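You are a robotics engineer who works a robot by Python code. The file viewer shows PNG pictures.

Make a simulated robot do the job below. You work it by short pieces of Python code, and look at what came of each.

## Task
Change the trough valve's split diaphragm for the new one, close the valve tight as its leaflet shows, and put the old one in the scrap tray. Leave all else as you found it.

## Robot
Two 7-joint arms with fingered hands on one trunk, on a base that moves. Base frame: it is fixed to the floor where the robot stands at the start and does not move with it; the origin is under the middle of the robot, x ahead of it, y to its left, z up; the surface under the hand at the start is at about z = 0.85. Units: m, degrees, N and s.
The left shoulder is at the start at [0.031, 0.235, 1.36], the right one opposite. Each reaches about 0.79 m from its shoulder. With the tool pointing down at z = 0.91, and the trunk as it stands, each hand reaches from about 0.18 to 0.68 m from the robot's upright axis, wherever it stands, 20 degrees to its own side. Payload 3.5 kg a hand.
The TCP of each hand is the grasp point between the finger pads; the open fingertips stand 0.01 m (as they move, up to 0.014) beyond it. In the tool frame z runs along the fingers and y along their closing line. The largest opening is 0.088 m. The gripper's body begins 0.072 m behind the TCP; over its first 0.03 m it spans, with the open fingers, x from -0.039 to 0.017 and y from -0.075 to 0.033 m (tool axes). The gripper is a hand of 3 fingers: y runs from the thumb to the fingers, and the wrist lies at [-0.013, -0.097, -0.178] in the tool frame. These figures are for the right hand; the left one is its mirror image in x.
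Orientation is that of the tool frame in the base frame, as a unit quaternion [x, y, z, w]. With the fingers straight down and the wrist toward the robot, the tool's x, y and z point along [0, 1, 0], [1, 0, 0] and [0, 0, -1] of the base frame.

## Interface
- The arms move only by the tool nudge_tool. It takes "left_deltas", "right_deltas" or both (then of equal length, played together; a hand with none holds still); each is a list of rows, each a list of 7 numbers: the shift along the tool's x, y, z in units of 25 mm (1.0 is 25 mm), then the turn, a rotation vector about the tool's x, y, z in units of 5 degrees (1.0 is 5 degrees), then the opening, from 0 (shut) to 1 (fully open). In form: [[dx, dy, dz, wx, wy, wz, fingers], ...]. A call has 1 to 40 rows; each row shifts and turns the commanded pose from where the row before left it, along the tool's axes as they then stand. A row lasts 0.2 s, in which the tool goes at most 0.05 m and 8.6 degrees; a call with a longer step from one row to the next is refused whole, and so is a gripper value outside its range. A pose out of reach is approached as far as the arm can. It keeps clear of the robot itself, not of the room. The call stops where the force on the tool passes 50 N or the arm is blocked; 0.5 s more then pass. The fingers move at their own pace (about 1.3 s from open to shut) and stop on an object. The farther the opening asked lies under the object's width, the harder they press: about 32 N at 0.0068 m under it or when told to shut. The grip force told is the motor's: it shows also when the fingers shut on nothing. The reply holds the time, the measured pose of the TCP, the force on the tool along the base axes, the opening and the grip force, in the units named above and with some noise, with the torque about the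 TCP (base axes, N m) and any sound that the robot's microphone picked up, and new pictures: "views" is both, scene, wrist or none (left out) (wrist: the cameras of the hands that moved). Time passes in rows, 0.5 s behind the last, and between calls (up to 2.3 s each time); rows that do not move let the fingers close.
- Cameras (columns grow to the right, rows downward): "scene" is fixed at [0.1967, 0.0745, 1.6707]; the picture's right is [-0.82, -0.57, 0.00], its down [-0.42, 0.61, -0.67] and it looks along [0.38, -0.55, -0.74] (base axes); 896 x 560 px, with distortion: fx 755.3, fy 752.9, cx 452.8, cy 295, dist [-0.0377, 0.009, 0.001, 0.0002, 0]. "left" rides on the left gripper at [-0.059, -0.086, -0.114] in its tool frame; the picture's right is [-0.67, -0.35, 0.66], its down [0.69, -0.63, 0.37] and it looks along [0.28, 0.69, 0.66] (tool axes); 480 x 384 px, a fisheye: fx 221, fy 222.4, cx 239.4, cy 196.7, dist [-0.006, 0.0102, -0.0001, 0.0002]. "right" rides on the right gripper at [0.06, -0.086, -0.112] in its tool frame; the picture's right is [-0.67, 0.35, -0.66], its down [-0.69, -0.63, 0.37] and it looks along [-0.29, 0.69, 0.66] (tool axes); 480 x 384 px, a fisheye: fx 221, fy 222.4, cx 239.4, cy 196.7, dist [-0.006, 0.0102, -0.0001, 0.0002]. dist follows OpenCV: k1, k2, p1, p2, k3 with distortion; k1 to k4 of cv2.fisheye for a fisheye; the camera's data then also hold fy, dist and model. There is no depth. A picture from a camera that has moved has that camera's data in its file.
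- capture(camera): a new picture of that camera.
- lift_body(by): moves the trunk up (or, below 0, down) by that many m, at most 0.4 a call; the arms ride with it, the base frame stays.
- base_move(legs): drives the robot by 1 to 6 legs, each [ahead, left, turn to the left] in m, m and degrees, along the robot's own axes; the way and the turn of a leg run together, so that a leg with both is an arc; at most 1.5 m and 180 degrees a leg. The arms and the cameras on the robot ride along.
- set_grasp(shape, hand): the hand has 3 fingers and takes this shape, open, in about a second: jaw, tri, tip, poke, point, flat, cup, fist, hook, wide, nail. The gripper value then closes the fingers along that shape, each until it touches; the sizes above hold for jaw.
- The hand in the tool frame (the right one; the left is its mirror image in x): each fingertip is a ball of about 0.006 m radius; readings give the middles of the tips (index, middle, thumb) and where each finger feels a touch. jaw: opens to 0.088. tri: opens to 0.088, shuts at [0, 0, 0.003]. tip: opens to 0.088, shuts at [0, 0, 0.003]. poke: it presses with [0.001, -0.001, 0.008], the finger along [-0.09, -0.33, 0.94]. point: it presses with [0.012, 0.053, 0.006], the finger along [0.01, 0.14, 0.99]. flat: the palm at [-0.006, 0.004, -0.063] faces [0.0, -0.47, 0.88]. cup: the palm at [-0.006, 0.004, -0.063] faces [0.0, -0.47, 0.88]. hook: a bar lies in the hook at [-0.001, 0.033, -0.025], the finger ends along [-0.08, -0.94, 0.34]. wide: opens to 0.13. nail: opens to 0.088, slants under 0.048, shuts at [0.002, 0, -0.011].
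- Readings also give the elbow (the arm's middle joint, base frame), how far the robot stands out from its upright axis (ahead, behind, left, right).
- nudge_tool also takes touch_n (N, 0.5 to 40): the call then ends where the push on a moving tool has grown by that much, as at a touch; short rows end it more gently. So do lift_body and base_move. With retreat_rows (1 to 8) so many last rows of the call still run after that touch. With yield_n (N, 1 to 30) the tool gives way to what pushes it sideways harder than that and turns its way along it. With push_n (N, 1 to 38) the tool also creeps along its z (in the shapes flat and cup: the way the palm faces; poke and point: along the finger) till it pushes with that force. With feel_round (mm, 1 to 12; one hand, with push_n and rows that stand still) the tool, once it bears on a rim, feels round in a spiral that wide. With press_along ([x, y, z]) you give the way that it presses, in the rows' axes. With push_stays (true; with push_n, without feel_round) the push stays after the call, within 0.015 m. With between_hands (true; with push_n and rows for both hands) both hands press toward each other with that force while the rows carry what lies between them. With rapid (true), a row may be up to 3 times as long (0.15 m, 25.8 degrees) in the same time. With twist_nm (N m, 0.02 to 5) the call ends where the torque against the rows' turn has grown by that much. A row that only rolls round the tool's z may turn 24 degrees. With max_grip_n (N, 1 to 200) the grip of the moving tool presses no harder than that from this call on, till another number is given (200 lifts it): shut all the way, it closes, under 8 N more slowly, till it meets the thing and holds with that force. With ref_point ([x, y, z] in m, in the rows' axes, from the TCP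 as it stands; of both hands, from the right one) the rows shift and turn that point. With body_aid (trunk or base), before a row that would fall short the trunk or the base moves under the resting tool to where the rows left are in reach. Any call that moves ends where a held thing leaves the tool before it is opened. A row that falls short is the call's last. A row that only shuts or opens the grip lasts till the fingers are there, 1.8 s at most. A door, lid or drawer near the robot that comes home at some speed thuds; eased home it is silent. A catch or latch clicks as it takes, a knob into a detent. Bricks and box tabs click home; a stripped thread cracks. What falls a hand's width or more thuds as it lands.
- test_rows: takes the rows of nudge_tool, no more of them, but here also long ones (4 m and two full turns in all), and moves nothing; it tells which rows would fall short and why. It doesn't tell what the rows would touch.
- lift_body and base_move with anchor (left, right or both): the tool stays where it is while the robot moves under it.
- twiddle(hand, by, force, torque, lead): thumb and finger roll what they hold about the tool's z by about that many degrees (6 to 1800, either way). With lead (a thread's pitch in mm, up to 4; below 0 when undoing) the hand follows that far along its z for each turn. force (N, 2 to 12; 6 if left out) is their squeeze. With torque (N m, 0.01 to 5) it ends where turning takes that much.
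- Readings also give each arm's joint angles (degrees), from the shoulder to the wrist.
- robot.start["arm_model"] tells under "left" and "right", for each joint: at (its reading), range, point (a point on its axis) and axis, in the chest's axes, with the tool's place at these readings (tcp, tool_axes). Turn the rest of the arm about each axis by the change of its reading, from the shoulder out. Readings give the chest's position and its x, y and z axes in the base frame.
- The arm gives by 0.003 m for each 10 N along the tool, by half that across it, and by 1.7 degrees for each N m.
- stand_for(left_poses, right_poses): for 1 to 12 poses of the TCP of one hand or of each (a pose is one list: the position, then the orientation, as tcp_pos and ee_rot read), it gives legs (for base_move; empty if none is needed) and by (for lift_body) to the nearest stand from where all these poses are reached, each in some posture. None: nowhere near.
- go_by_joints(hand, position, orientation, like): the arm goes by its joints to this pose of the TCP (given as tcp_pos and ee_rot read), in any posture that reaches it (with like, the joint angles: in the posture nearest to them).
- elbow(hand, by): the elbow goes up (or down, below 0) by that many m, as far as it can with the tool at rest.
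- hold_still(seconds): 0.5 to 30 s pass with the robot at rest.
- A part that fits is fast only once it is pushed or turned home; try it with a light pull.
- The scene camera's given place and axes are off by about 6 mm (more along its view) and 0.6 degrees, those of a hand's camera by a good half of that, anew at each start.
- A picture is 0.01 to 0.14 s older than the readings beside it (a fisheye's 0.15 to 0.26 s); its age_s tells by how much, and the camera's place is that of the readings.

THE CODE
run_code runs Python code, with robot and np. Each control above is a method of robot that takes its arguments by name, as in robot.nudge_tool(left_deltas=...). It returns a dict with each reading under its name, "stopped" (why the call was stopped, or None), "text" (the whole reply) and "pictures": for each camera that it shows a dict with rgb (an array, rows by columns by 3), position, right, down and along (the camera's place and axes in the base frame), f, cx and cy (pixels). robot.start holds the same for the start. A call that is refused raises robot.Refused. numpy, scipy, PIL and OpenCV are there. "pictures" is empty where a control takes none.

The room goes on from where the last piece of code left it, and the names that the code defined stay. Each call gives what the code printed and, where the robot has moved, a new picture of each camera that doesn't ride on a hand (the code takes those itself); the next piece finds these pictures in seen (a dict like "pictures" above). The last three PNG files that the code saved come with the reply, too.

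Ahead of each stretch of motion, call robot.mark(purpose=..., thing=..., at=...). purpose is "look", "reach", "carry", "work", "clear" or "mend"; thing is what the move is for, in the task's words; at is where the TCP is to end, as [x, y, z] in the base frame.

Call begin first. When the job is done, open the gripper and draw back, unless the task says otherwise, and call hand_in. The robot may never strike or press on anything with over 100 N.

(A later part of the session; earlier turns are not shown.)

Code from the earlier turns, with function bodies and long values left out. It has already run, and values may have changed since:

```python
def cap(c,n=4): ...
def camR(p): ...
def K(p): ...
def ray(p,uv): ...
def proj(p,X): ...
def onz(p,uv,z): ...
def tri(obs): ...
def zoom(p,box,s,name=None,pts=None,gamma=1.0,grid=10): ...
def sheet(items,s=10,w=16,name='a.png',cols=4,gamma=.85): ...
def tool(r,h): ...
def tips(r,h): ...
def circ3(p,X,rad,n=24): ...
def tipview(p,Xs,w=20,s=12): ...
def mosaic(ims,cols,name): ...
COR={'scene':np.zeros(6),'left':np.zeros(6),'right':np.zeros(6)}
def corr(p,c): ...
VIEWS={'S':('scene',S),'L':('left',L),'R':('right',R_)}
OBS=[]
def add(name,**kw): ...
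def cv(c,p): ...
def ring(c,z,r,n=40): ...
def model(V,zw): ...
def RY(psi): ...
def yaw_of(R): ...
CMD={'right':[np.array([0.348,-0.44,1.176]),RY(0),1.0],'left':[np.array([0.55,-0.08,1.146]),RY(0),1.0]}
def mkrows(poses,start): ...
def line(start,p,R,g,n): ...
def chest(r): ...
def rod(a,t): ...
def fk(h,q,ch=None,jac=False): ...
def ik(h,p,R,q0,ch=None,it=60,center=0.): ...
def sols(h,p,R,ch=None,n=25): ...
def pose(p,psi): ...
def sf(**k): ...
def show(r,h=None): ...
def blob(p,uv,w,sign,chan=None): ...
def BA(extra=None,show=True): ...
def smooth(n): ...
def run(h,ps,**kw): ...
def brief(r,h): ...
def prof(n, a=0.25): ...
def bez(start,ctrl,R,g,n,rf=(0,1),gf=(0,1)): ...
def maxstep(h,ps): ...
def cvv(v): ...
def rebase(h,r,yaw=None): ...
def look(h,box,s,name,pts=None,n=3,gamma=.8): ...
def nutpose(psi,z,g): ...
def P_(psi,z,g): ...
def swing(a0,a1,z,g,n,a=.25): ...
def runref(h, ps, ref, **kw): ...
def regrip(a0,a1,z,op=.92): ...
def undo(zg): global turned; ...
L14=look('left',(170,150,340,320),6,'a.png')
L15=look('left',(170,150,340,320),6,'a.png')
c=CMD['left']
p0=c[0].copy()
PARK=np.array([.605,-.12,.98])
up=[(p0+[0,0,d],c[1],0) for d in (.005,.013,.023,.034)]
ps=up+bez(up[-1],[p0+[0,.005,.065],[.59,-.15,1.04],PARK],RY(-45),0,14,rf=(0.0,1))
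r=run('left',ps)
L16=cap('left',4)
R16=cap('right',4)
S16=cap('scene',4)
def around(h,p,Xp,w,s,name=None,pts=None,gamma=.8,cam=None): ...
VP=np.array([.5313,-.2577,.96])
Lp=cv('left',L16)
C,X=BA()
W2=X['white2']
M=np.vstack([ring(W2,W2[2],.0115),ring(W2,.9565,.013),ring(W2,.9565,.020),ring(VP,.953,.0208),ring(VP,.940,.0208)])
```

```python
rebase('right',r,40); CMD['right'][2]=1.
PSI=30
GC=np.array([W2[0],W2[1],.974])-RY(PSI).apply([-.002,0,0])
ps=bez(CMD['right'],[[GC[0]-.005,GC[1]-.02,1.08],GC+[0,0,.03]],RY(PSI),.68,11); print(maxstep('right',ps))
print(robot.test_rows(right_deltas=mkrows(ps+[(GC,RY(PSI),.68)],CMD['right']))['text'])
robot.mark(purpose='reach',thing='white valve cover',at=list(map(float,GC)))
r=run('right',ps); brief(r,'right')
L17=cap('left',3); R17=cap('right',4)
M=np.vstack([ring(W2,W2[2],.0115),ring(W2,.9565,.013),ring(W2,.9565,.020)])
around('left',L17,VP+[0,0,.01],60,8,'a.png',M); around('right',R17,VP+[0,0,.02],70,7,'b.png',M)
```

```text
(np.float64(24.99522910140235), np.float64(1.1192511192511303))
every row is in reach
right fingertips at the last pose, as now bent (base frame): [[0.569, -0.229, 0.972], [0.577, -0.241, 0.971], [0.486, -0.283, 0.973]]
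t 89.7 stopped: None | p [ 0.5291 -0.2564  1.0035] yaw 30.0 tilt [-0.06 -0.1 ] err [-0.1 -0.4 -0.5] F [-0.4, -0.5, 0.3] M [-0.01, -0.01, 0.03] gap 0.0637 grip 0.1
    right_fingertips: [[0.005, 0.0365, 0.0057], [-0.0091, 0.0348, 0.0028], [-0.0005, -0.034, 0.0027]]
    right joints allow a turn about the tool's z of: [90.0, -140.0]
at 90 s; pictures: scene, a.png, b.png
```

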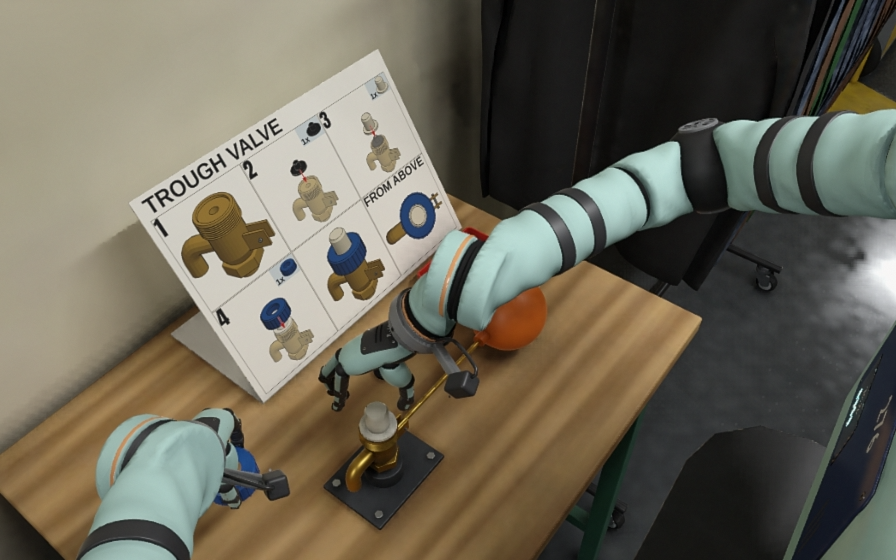

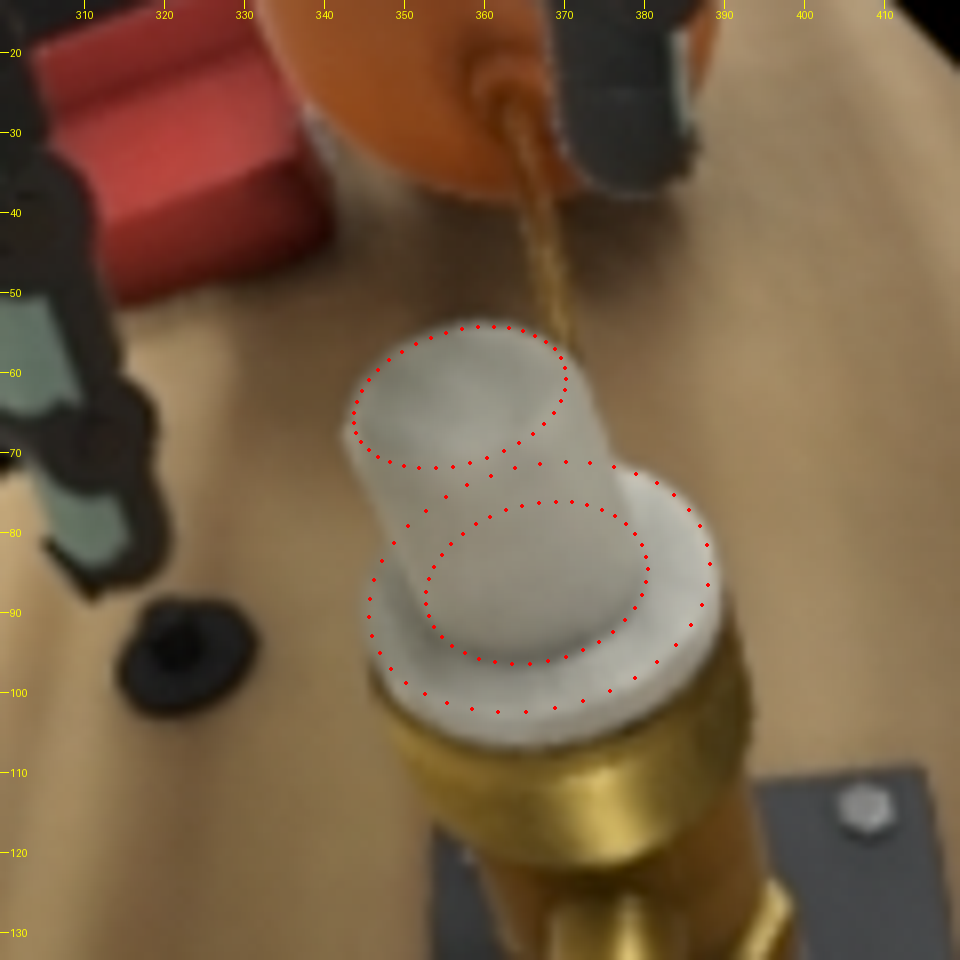

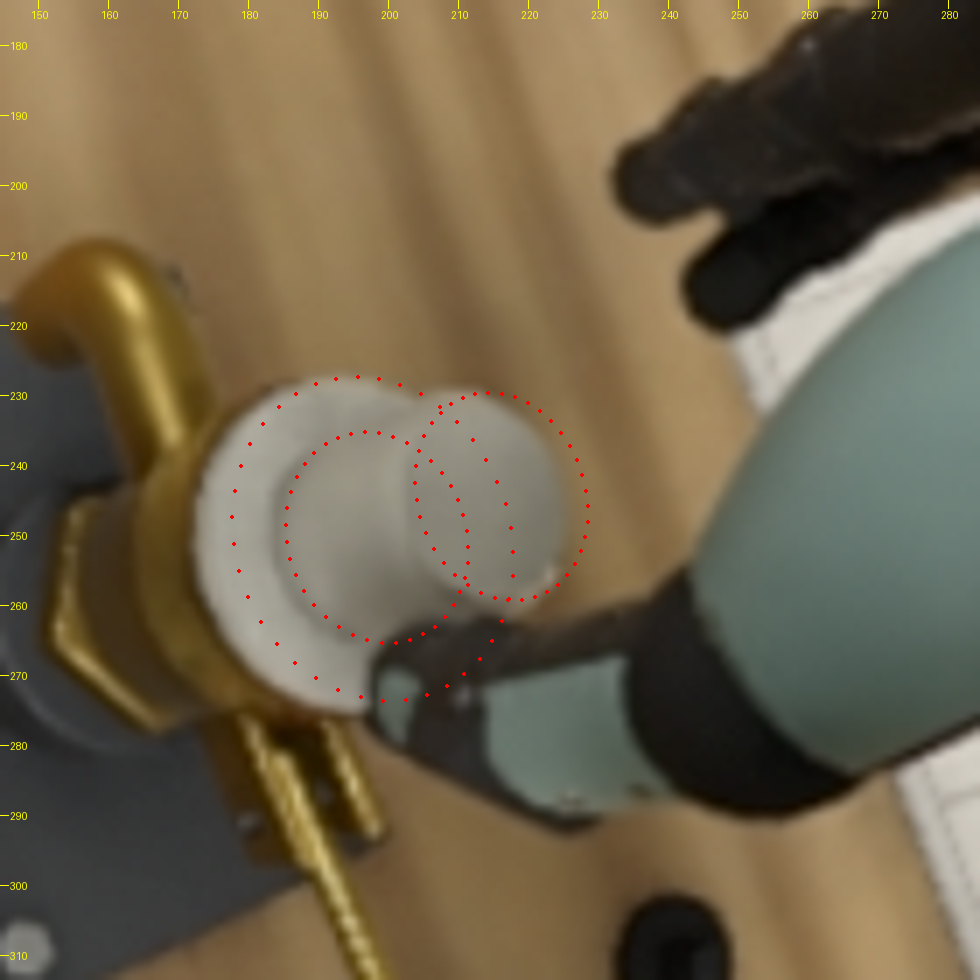

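```python
VIEWS['R17']=('right',R17); Rp=cv('right',R17)
for k,w,s in (('A',6,1),('B',6,1),('disc',14,-1)):
    u=proj(Rp,X[k]); b=blob(R17,u,w,s); print(k,u,b); OBS.append((k,'R17',b))
OBS.append(('white2','R17',np.array((213.2,244.3))))
C,X=BA(); COR.update(C); W2=X['white2']
M=np.vstack([ring(W2,W2[2],.0115),ring(W2,.9565,.013),ring(W2,.9565,.0205),X['A'],X['B'],X['disc']])
tr=tips(r,'right')
zoom(R17,(100,170,280,330),7,'b.png',pts=np.vstack([proj(cvv('R17'),M)]+[circ3(cv('right',R17),t,.006) for t in tr]),gamma=.8)
zoom(L17,(280,0,400,120),9,'a.png',pts=np.vstack([circ3(cv('left',L17),t,.006) for t in tr]),gamma=.7)
S17=cap('scene',3)
zoom(S17,(315,370,435,450),9,'c.png',pts=np.vstack([circ3(cv('scene',S17),t,.006) for t in tr]),gamma=.7)
```

```text
A [120.9445 231.5062] [119.9543 231.919 ]
B [149.3336 309.4868] [148.0864 309.1756]
disc [242.3435 311.1456] [240.3142 311.1102]
cost 45.850276977257586 237 123
scene [-2.5845 -0.4116  9.3271] [0.3895 0.0251 0.616 ]
left [ 0.3957 -0.8451  4.2065] [-0.0095 -0.1119 -0.0833]
right [ 3.049 -0.753  0.884] [-0.3723 -0.1922 -0.3908]
L [-0.2415  0.0175  0.2188] [-0.0102 -0.08    0.0619]
R [-0.2173 -0.075   0.1027] [-0.0167 -0.0662 -0.0788]
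R1 [-0.0074  0.0785  0.2028] [ 0.0215 -0.0078 -0.0233]
R2 [-0.2254 -0.0651 -0.0093] [-0.014  -0.097   0.0641]
L2 [-0.0077  0.0102  0.0382] [ 0.0195  0.0048 -0.0089]
L3 [-0.0011  0.1432 -0.0538] [-0.0091  0.0148 -0.0558]
R3 [-0.0451  0.1718 -0.0124] [-0.0452 -0.0081 -0.0122]
L16 [ 0.2798 -0.2338 -0.125 ] [-0.0025  0.0341 -0.0168]
R16 [-0.018   0.1418  0.0602] [-0.0588  0.007   0.0017]
R17 [ 0.74   -0.3081 -0.3276] [ 0.0256  0.1269 -0.0434]
A [ 0.5008 -0.2075  0.8557] [0.586  0.5217 1.158 ]
B [ 0.4954 -0.3039  0.8557] [0.6302 0.5653 1.1505]
C [ 0.5671 -0.2112  0.8557] [0.616  0.5357 1.1868]
ball [ 0.5165 -0.5125  0.9113] [1.2894 1.192  2.1888]
disc [ 0.6245 -0.3807  0.8486] [0.798  0.687  1.2942]
leafBL [ 0.7204 -0.2479  0.8524] [2.1336 1.2728 2.9686]
leafBR [ 0.6932 -0.6689  0.852 ] [3.0537 3.6977 4.6828]
leafTL [ 0.8713 -0.2581  1.1142] [1.9039 1.0349 1.4798]
leafTR [ 0.8438 -0.6793  1.1135] [4.5592 4.4126 3.4413]
tabFL [0.9489 0.0196 0.8467] [4.32   2.8769 2.8406]
tabNL [0.3495 0.0531 0.8456] [1.5885 3.2217 2.8152]
tabNR [ 0.3048 -0.7065  0.8463] [1.6001 2.646  2.2422]
trayFL [ 0.6747 -0.5242  0.8801] [2.0267 2.1418 3.2794]
white [ 0.5309 -0.2575  0.9824] [0.5832 0.5274 0.995 ]
white2 [ 0.5299 -0.2573  0.982 ] [0.7877 0.6949 1.1448]
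at 90 s; pictures: b.png, a.png, c.png
```

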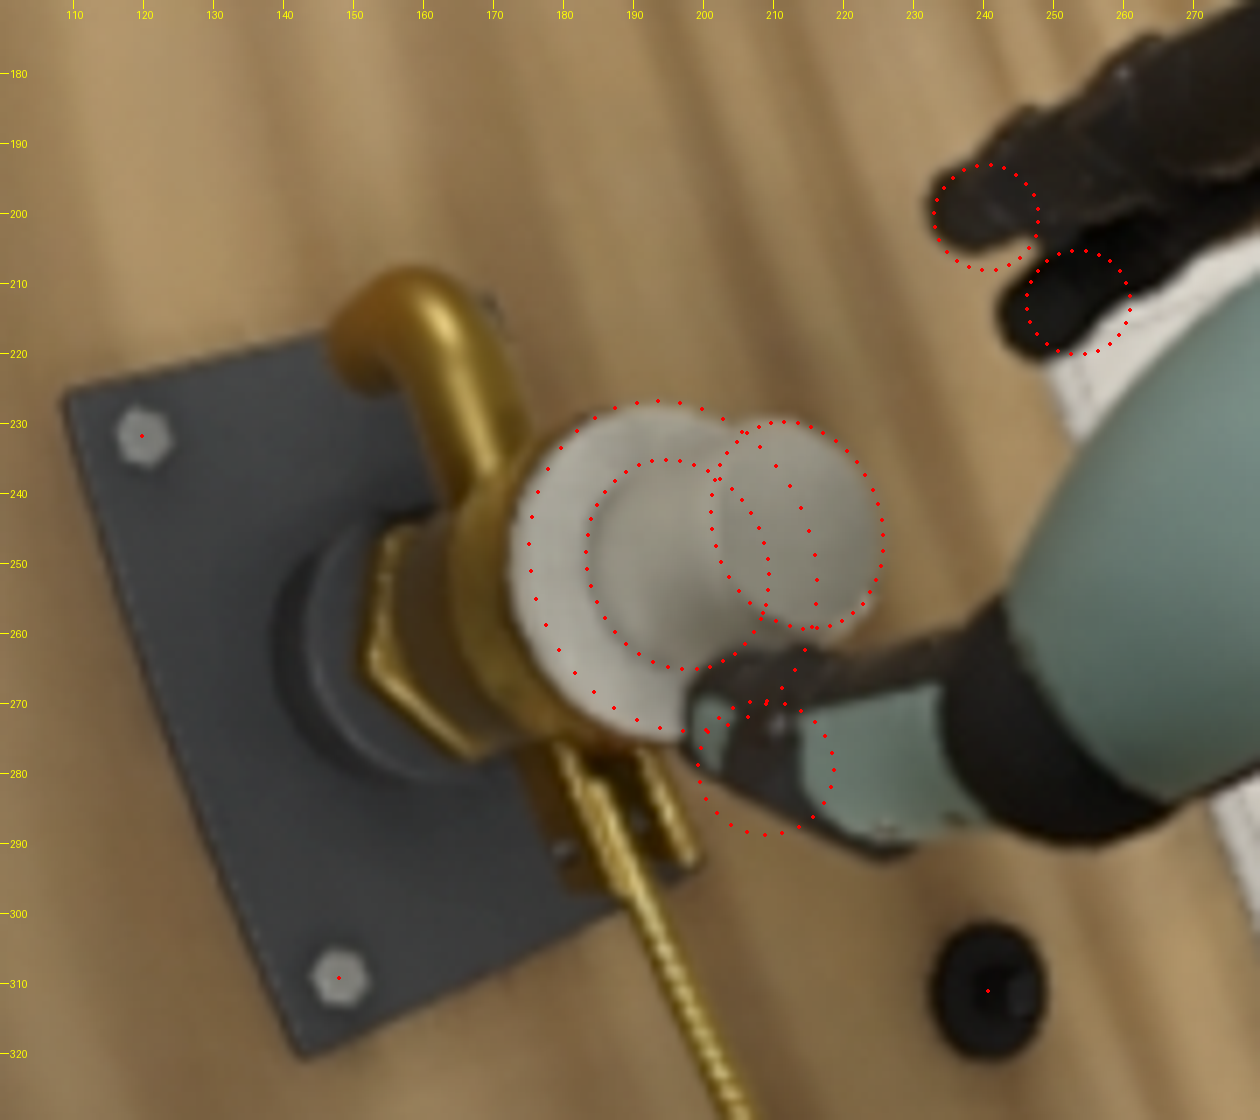

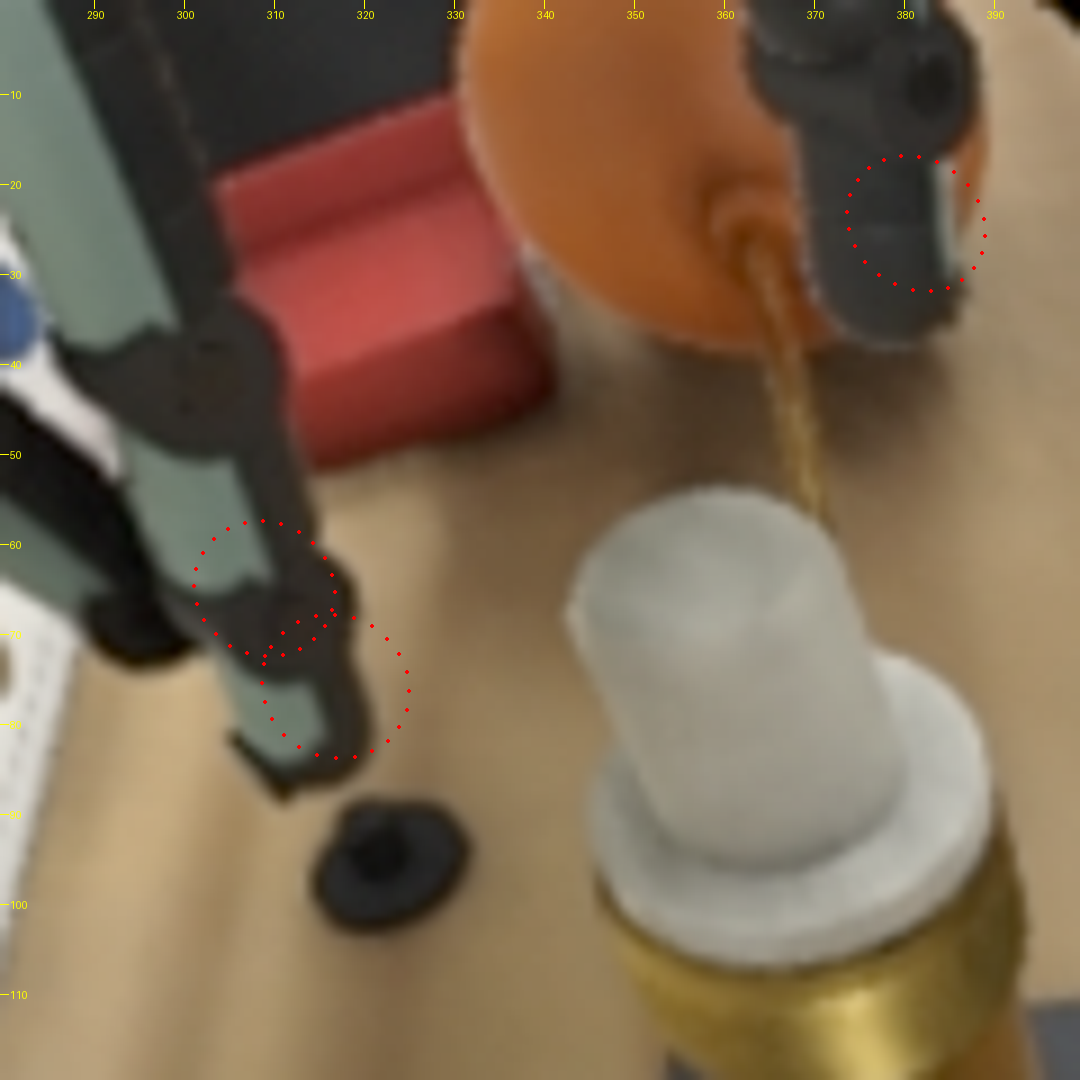

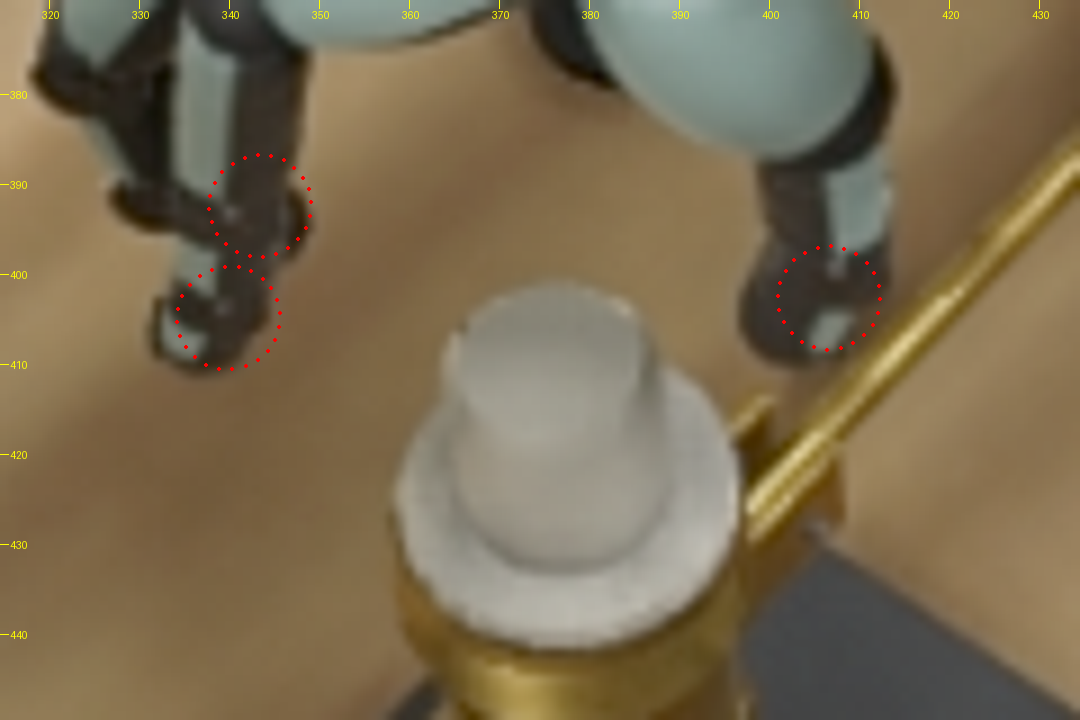

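```python
GC=np.array([W2[0]-.0003,W2[1]+.0003,.9735])-RY(PSI).apply([-.002,0,0])
ps=bez(CMD['right'],[GC],RY(PSI),.5,5)
r=run('right',ps); brief(r,'right')
r=run('right',[(GC,RY(PSI),0.)]*3,max_grip_n=12); brief(r,'right')
L18=cap('left',3); R18=cap('right',4); S18=cap('scene',3)
M=np.vstack([ring(W2,W2[2],.0115),ring(W2,.956,.013),ring(W2,.956,.0205)])
around('left',L18,VP+[0,0,.01],60,8,'a.png',M); around('right',R18,VP+[0,0,.01],70,7,'b.png',M)
```

```text
t 91.9 stopped: None | p [ 0.5298 -0.2579  0.9743] yaw 30.0 tilt [-0.06 -0.1 ] err [ 1.2 -2.7  0.8] F [-0.4, 0.5, -0.4] M [0.03, 0.0, -0.01] gap 0.0431 grip 0.1
    right_fingertips: [[0.0052, 0.0278, 0.0033], [-0.0093, 0.0279, 0.0036], [0.0, -0.0283, 0.0036]]
    right joints allow a turn about the tool's z of: [90.0, -120.0]
t 93.5 stopped: None | p [ 0.5301 -0.2574  0.9745] yaw 30.0 tilt [-0.06 -0.1 ] err [ 1.5 -2.2  1. ] F [0.3, 1.4, 0.4] M [-0.01, 0.01, 0.04] gap 0.0186 grip 11.9
    right_mean force: [0.24, 0.26, 0.06]
    right_fingertips: [[0.0056, 0.0141, 0.0043], [-0.0093, 0.0155, 0.0031], [-0.0004, -0.017, 0.0021]]
    right_touch: [[0.0048, 0.0098, 0.0046], [-0.0068, 0.0108, 0.0035], [-0.0003, -0.0131, 0.0019]]
    right joints allow a turn about the tool's z of: [90.0, -120.0]
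at 94 s; pictures: scene, a.png, b.png
```

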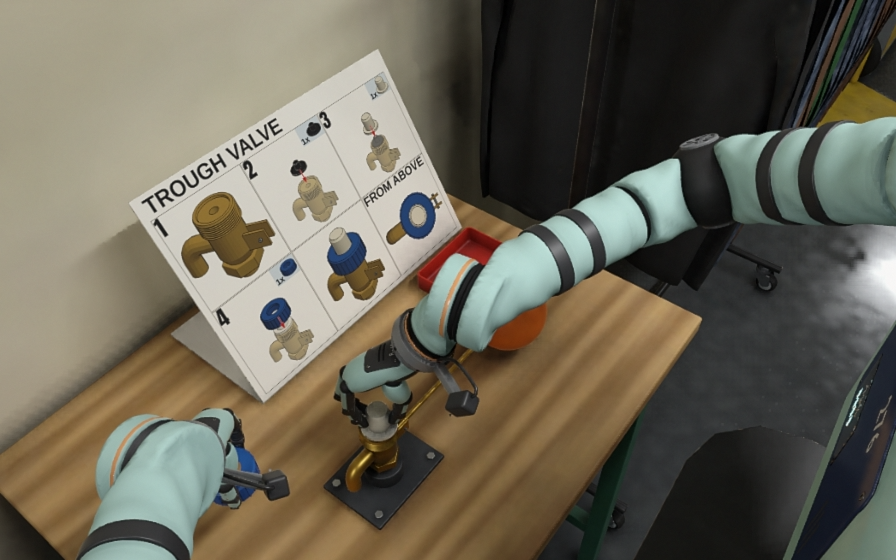

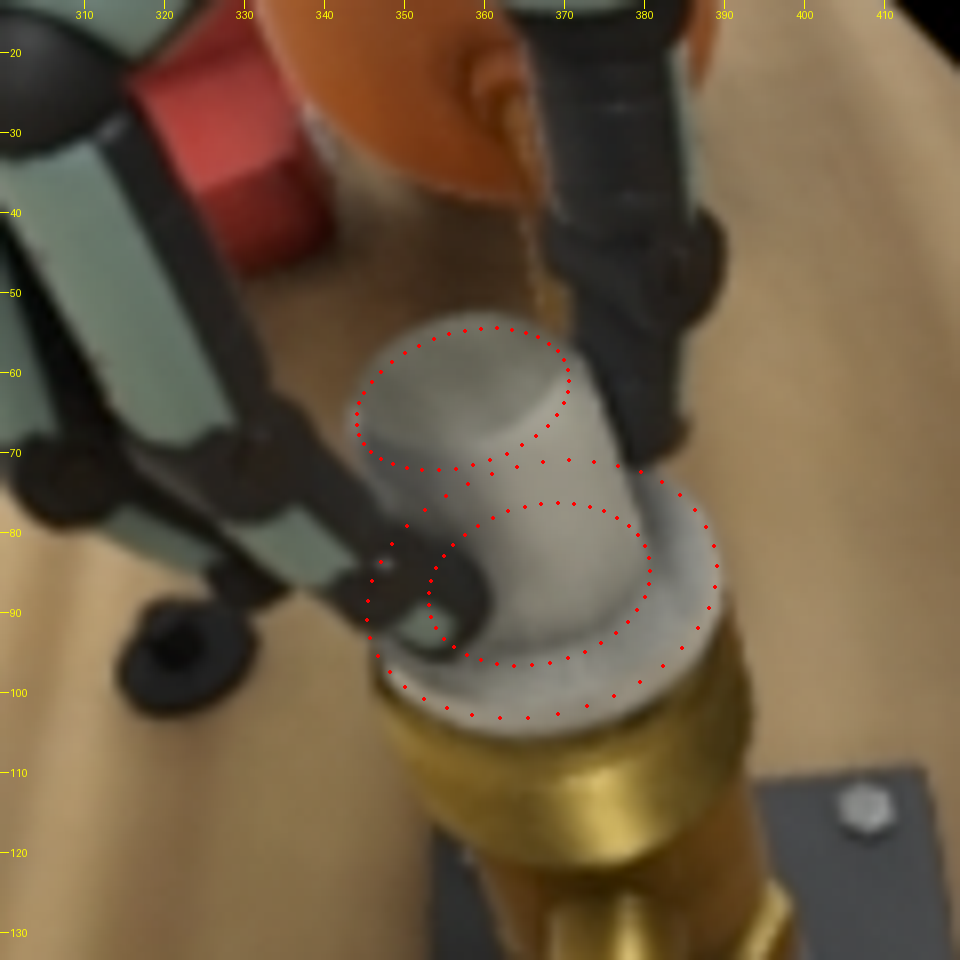

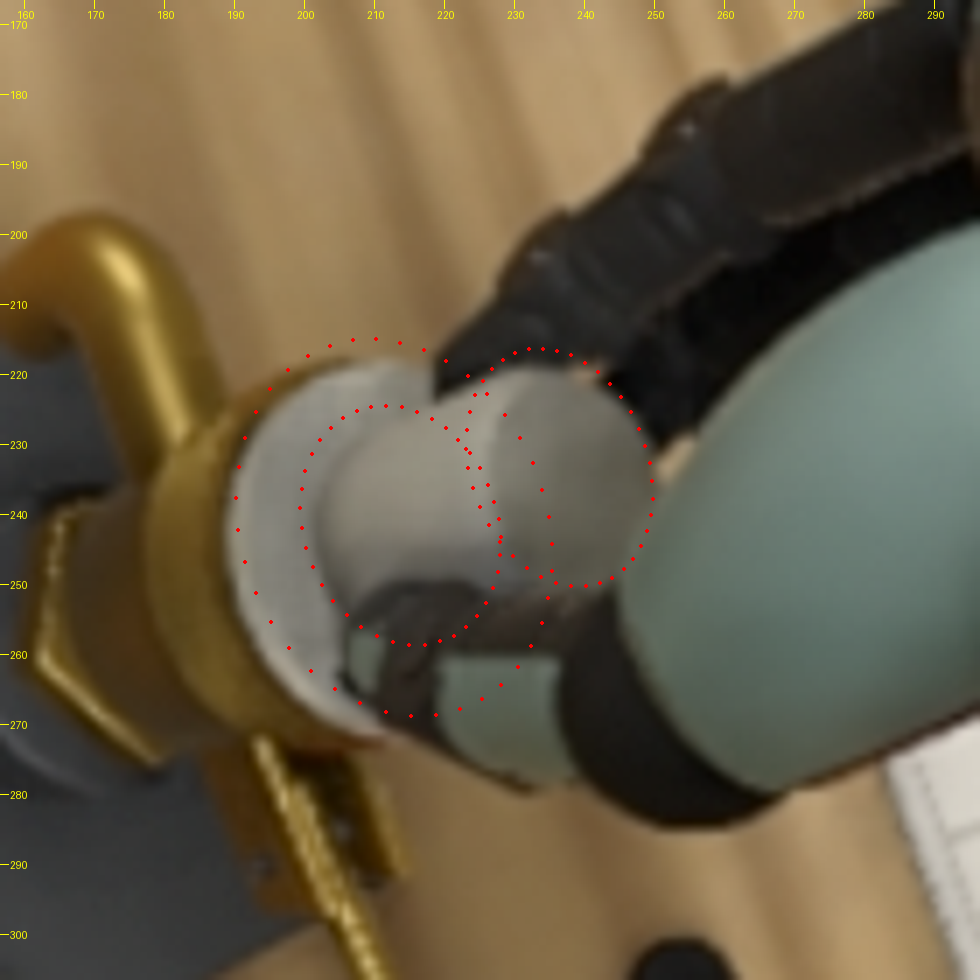

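```python
COVGRIP=tool(r,'right')
c=CMD['right']; p0=c[0].copy(); SPOT=np.array([.43,-.345,.87])
robot.mark(purpose='carry',thing='white valve cover, set aside on the bench',at=list(map(float,SPOT)))
r=run('right',[(p0+[0,0,.032*f],c[1],0) for f in prof(5)]); brief(r,'right')
L19=cap('left',4); R19=cap('right',4); S19=cap('scene',3)
around('left',L19,VP+[0,0,.015],55,9,'a.png'); around('right',R19,VP+[0,0,.01],60,8,'b.png'); around('scene',S19,VP+[0,0,.01],40,11,'c.png')
```

```text
t 95.2 stopped: None | p [ 0.5293 -0.2573  1.0055] yaw 30.0 tilt [-0.06 -0.1 ] err [ 0.7 -2.1  0. ] F [-0.8, -0.7, -0.3] M [-0.02, 0.01, -0.01] gap 0.0177 grip 11.9
    right_fingertips: [[0.0055, 0.013, 0.0037], [-0.0084, 0.014, 0.0031], [0.0006, -0.0167, 0.0019]]
    right_touch: [[0.005, 0.0092, 0.0033], [-0.0064, 0.0112, 0.0026], [0.0001, -0.0145, 0.0015]]
    right joints allow a turn about the tool's z of: [90.0, -140.0]
at 95 s; pictures: scene, a.png, b.png, c.png
```

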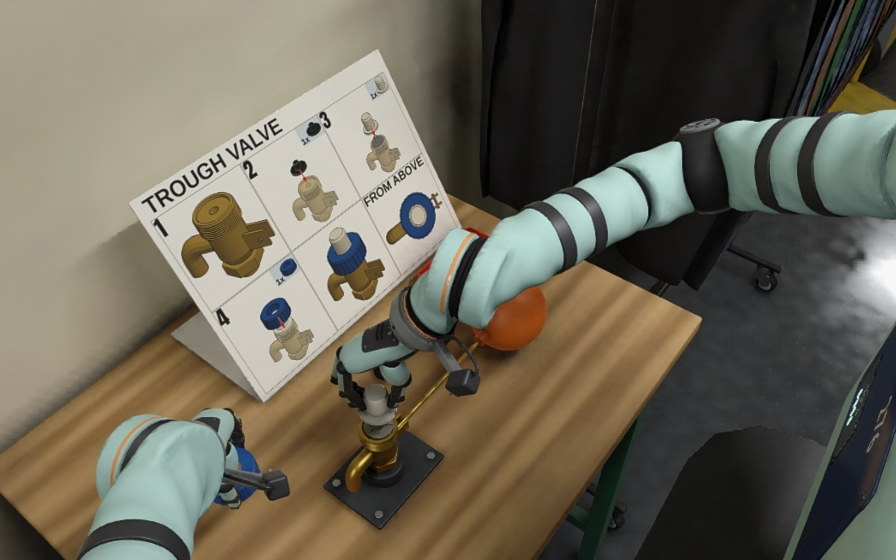

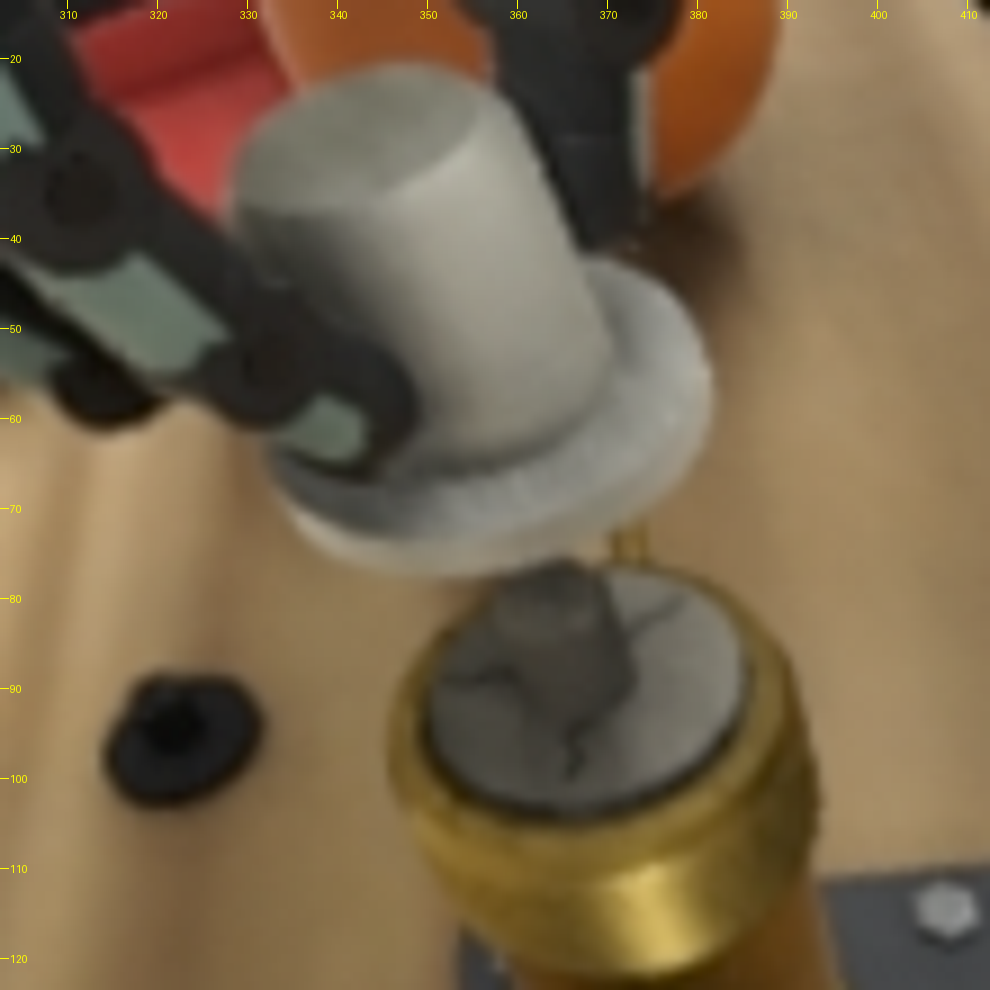

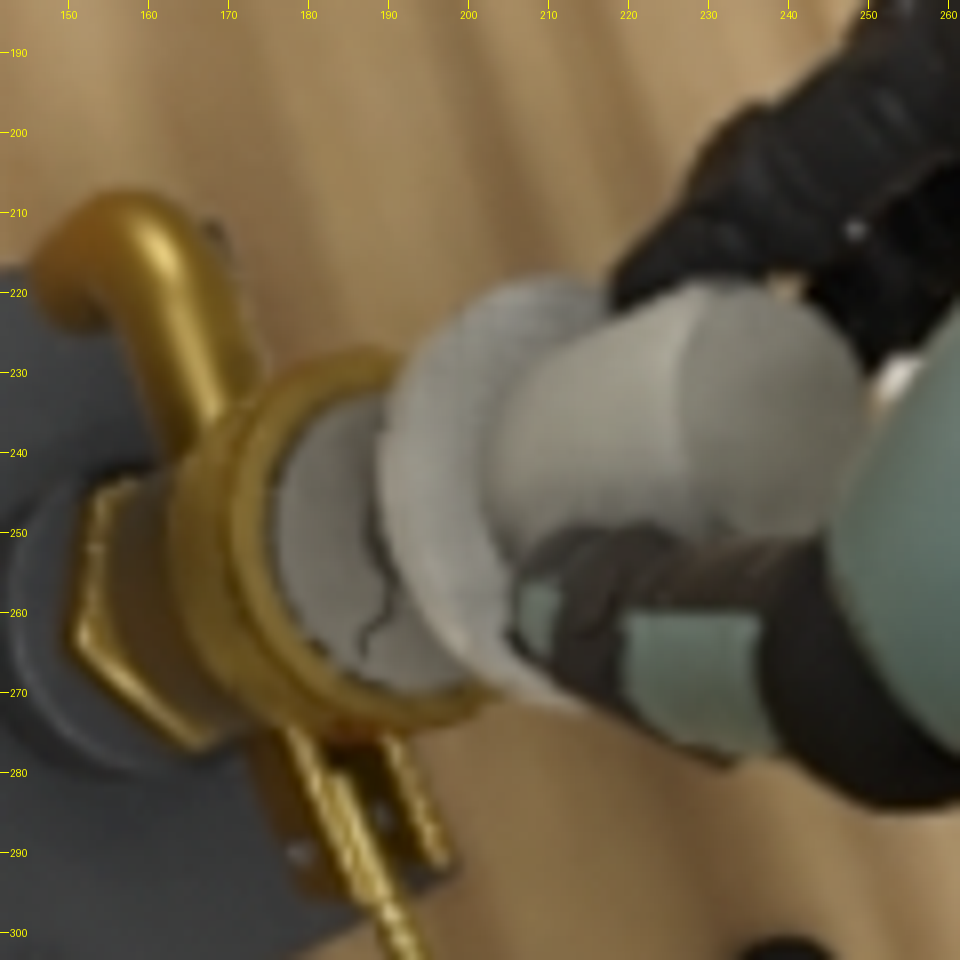

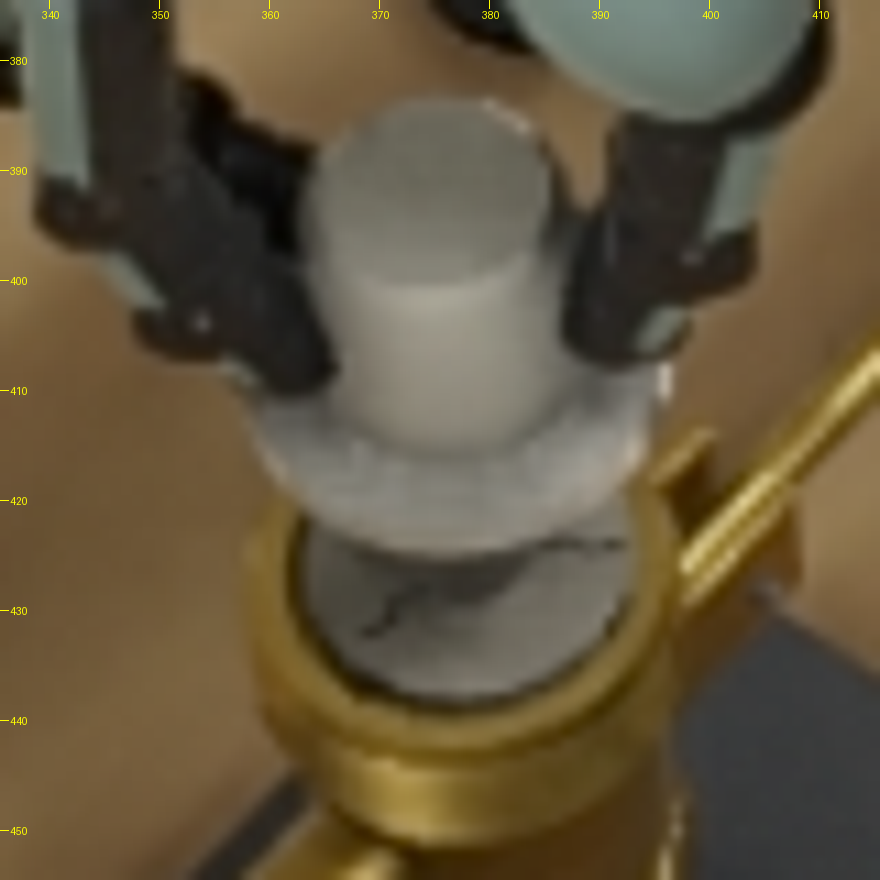

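```python
c=CMD['right']; p0=c[0].copy()
ps=bez(c,[[.47,-.305,1.025],[.43,-.345,1.0],[.43,-.345,.882]],RY(PSI),0,12); print(maxstep('right',ps)); print(np.array([q[0] for q in ps]))
print(robot.test_rows(right_deltas=mkrows(ps,CMD['right']))['text'])
r=run('right',ps); brief(r,'right')
if not r['stopped']:
    p0=CMD['right'][0].copy()
    r=run('right',[(p0-[0,0,.003*k],RY(PSI),0) for k in range(1,8)],touch_n=2.5); brief(r,'right')
R20=look('right',(150,170,290,310),7,'b.png'); L20=cap('left',4); S20=cap('scene',4)
around('left',L20,VP,35,14,'a.png'); around('scene',S20,VP,30,15,'c.png')
```

```text
(np.float64(22.92846598443923), np.float64(0.0))
[[ 0.5237 -0.2594  1.007 ]
 [ 0.5132 -0.2685  1.0097]
 [ 0.4968 -0.2829  1.0115]
 [ 0.4798 -0.2981  1.0093]
 [ 0.464  -0.3126  1.0014]
 [ 0.4509 -0.3248  0.9872]
 [ 0.4416 -0.3337  0.9683]
 [ 0.4356 -0.3395  0.9469]
 [ 0.4321 -0.3429  0.9245]
 [ 0.4305 -0.3446  0.9028]
 [ 0.43   -0.345   0.8886]
 [ 0.43   -0.345   0.882 ]]
every row is in reach
right fingertips at the last pose, as now bent (base frame): [[0.438, -0.335, 0.878], [0.447, -0.348, 0.879], [0.415, -0.354, 0.88]]
t 98.0 stopped: None | p [ 0.4301 -0.3462  0.8817] yaw 30.0 tilt [-0.16 -0.04] err [ 0.1 -1.2 -0.3] F [0.2, 0.3, -0.2] M [-0.02, -0.03, 0.02] gap 0.0177 grip 12.0
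    right_fingertips: [[0.0053, 0.0124, 0.0034], [-0.0084, 0.014, 0.0031], [0.0012, -0.0179, 0.0021]]
    right_touch: [[0.0043, 0.0102, 0.0029], [-0.0077, 0.0103, 0.0028], [0.0003, -0.0142, 0.0024]]
    right joints allow a turn about the tool's z of: [90.0, -50.0]
t 99.8 stopped: stopped in row 6 (right hand): the force on the tool changed by as much as was asked; the commanded pose now lies on the row's line, as far along as the tool got | p [ 0.4307 -0.3463  0.8688] yaw 30.0 tilt [0. 0.] err [ 0.7 -1.3  7.8] F [-0.1, 0.6, 2.3] M [0.02, 0.03, -0.02] gap 0.0178 grip 11.8
    right_fingertips: [[0.0053, 0.0124, 0.0034], [-0.0084, 0.014, 0.0031], [0.0012, -0.0179, 0.0021]]
    right_touch: [[0.0038, 0.0102, 0.0028], [-0.008, 0.0103, 0.0033], [-0.0001, -0.0136, 0.0015]]
    right joints allow a turn about the tool's z of: [90.0, -310.0]
    stopped in row 6 (right hand): the force on the tool changed by as much as was asked; the commanded pose now lies on the row's line, as far along as the tool got
at 100 s; pictures: scene, b.png, a.png, c.png
```

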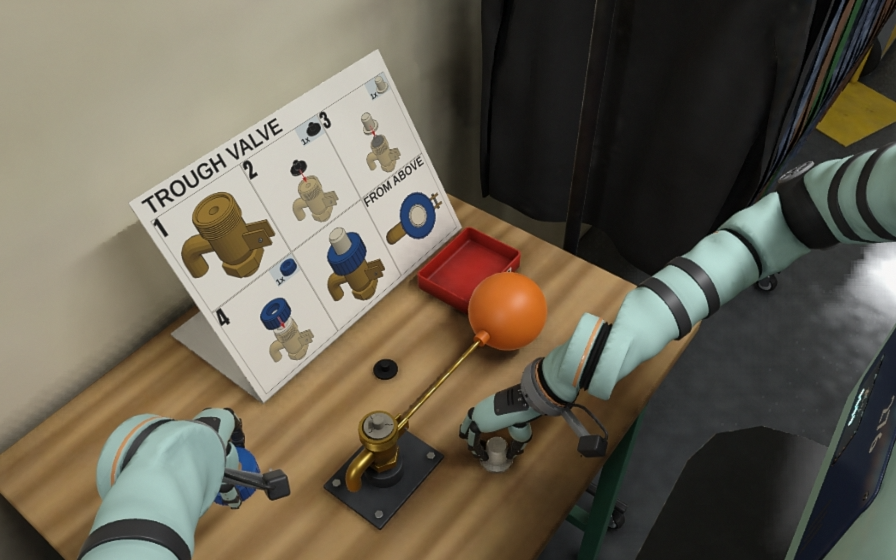

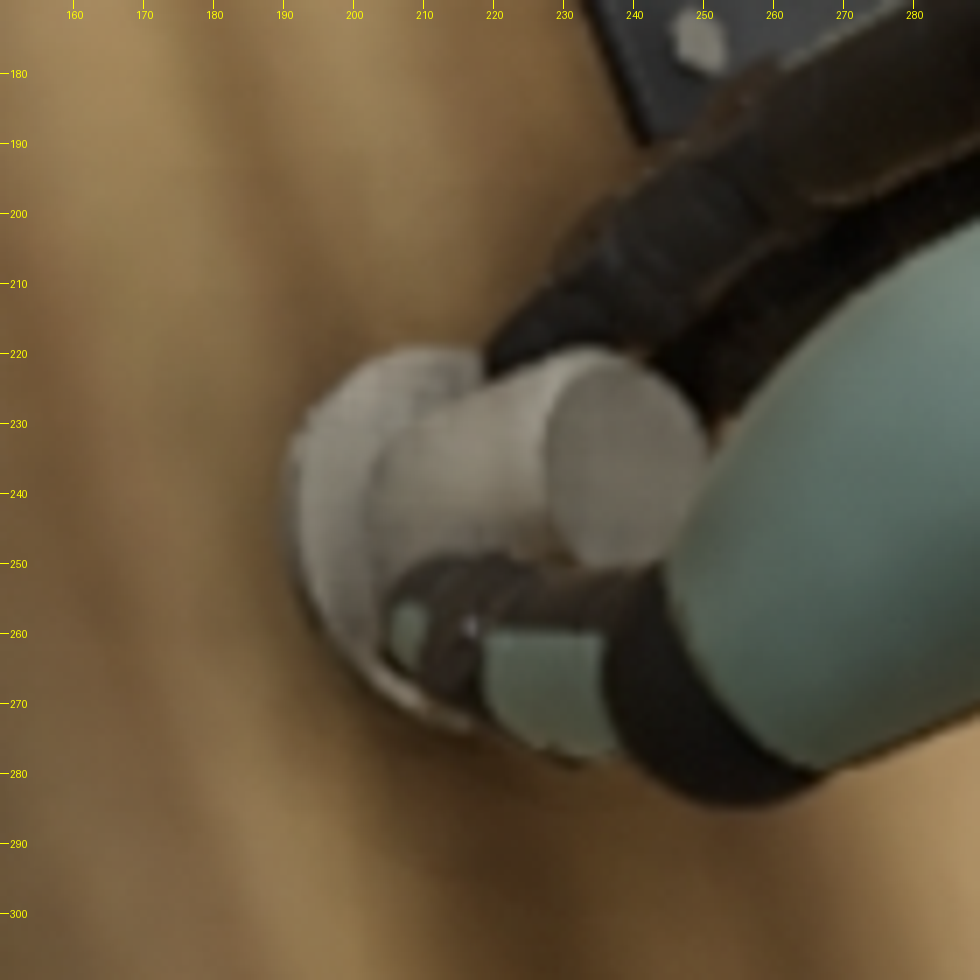

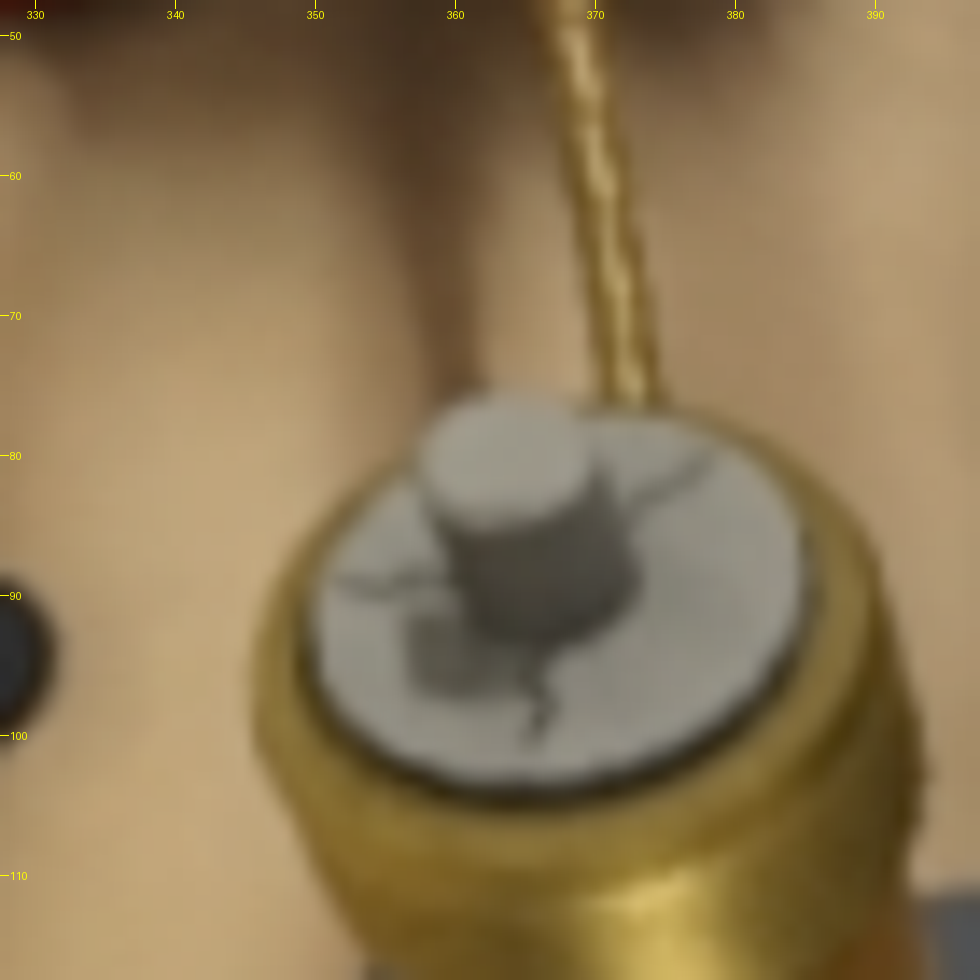

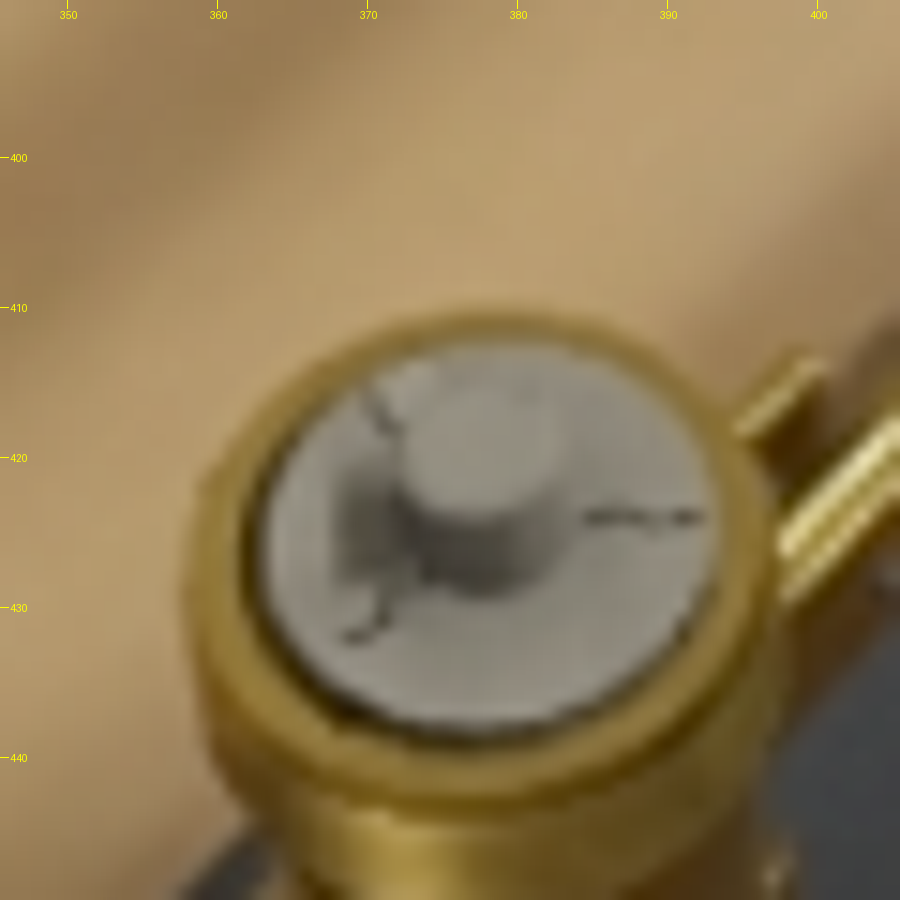

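```python
COVDOWN=tool(r,'right'); CMD['right'][0][2]=COVDOWN[0][2]; COVDOWNCMD=CMD['right'][0].copy()
VIEWS['L20']=('left',L20); Lp=cv('left',L20)
for k in ('A','B','C'):
    u=proj(Lp,X[k]); OBS.append((k,'L20',blob(L20,u,5,1))); print(u,OBS[-1])
add('oknob',S=(377.5,419.5),L20=(363.7,80.3)); add('odisc',S=(378.2,424.9),L20=(367.4,89.7))
def ex(X): return np.r_[(X['oknob']-X['odisc'])[:2]/.0003,(X['odisc']-X['white'])[:2]/.001]
C,X=BA(ex,show=False); COR.update(C)
for k in ('oknob','odisc','white','disc','A'): print(k,X[k])
O=X['odisc']; AXV=(X['B']+X['C'])/2; print(AXV)
M=np.vstack([ring(O,X['oknob'][2],.005,20),ring(O,O[2],.0055,20),ring(O,O[2],.0165),ring(AXV,O[2]-.001,.018),ring(AXV,O[2]-.001,.021)])
around('left',L20,VP,35,14,'a.png',M,cam=cvv('L20')); around('scene',S20,VP,30,15,'c.png',M); around('right',R19,VP,45,11,'b.png',M)
```

```text
[413.2873 186.1124] ('A', 'L20', array([413.6324, 185.6553]))
[407.6054 115.3608] ('B', 'L20', array([407.3095, 114.7853]))
[357.5749 186.0815] ('C', 'L20', array([357.6496, 185.9142]))
oknob [ 0.5304 -0.2579  0.9626]
odisc [ 0.5304 -0.2578  0.9514]
white [ 0.5308 -0.2575  0.9825]
disc [ 0.6244 -0.3807  0.8488]
A [ 0.5007 -0.2076  0.8558]
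[ 0.5312 -0.2575  0.8558]
at 100 s; pictures: a.png, c.png, b.png
```

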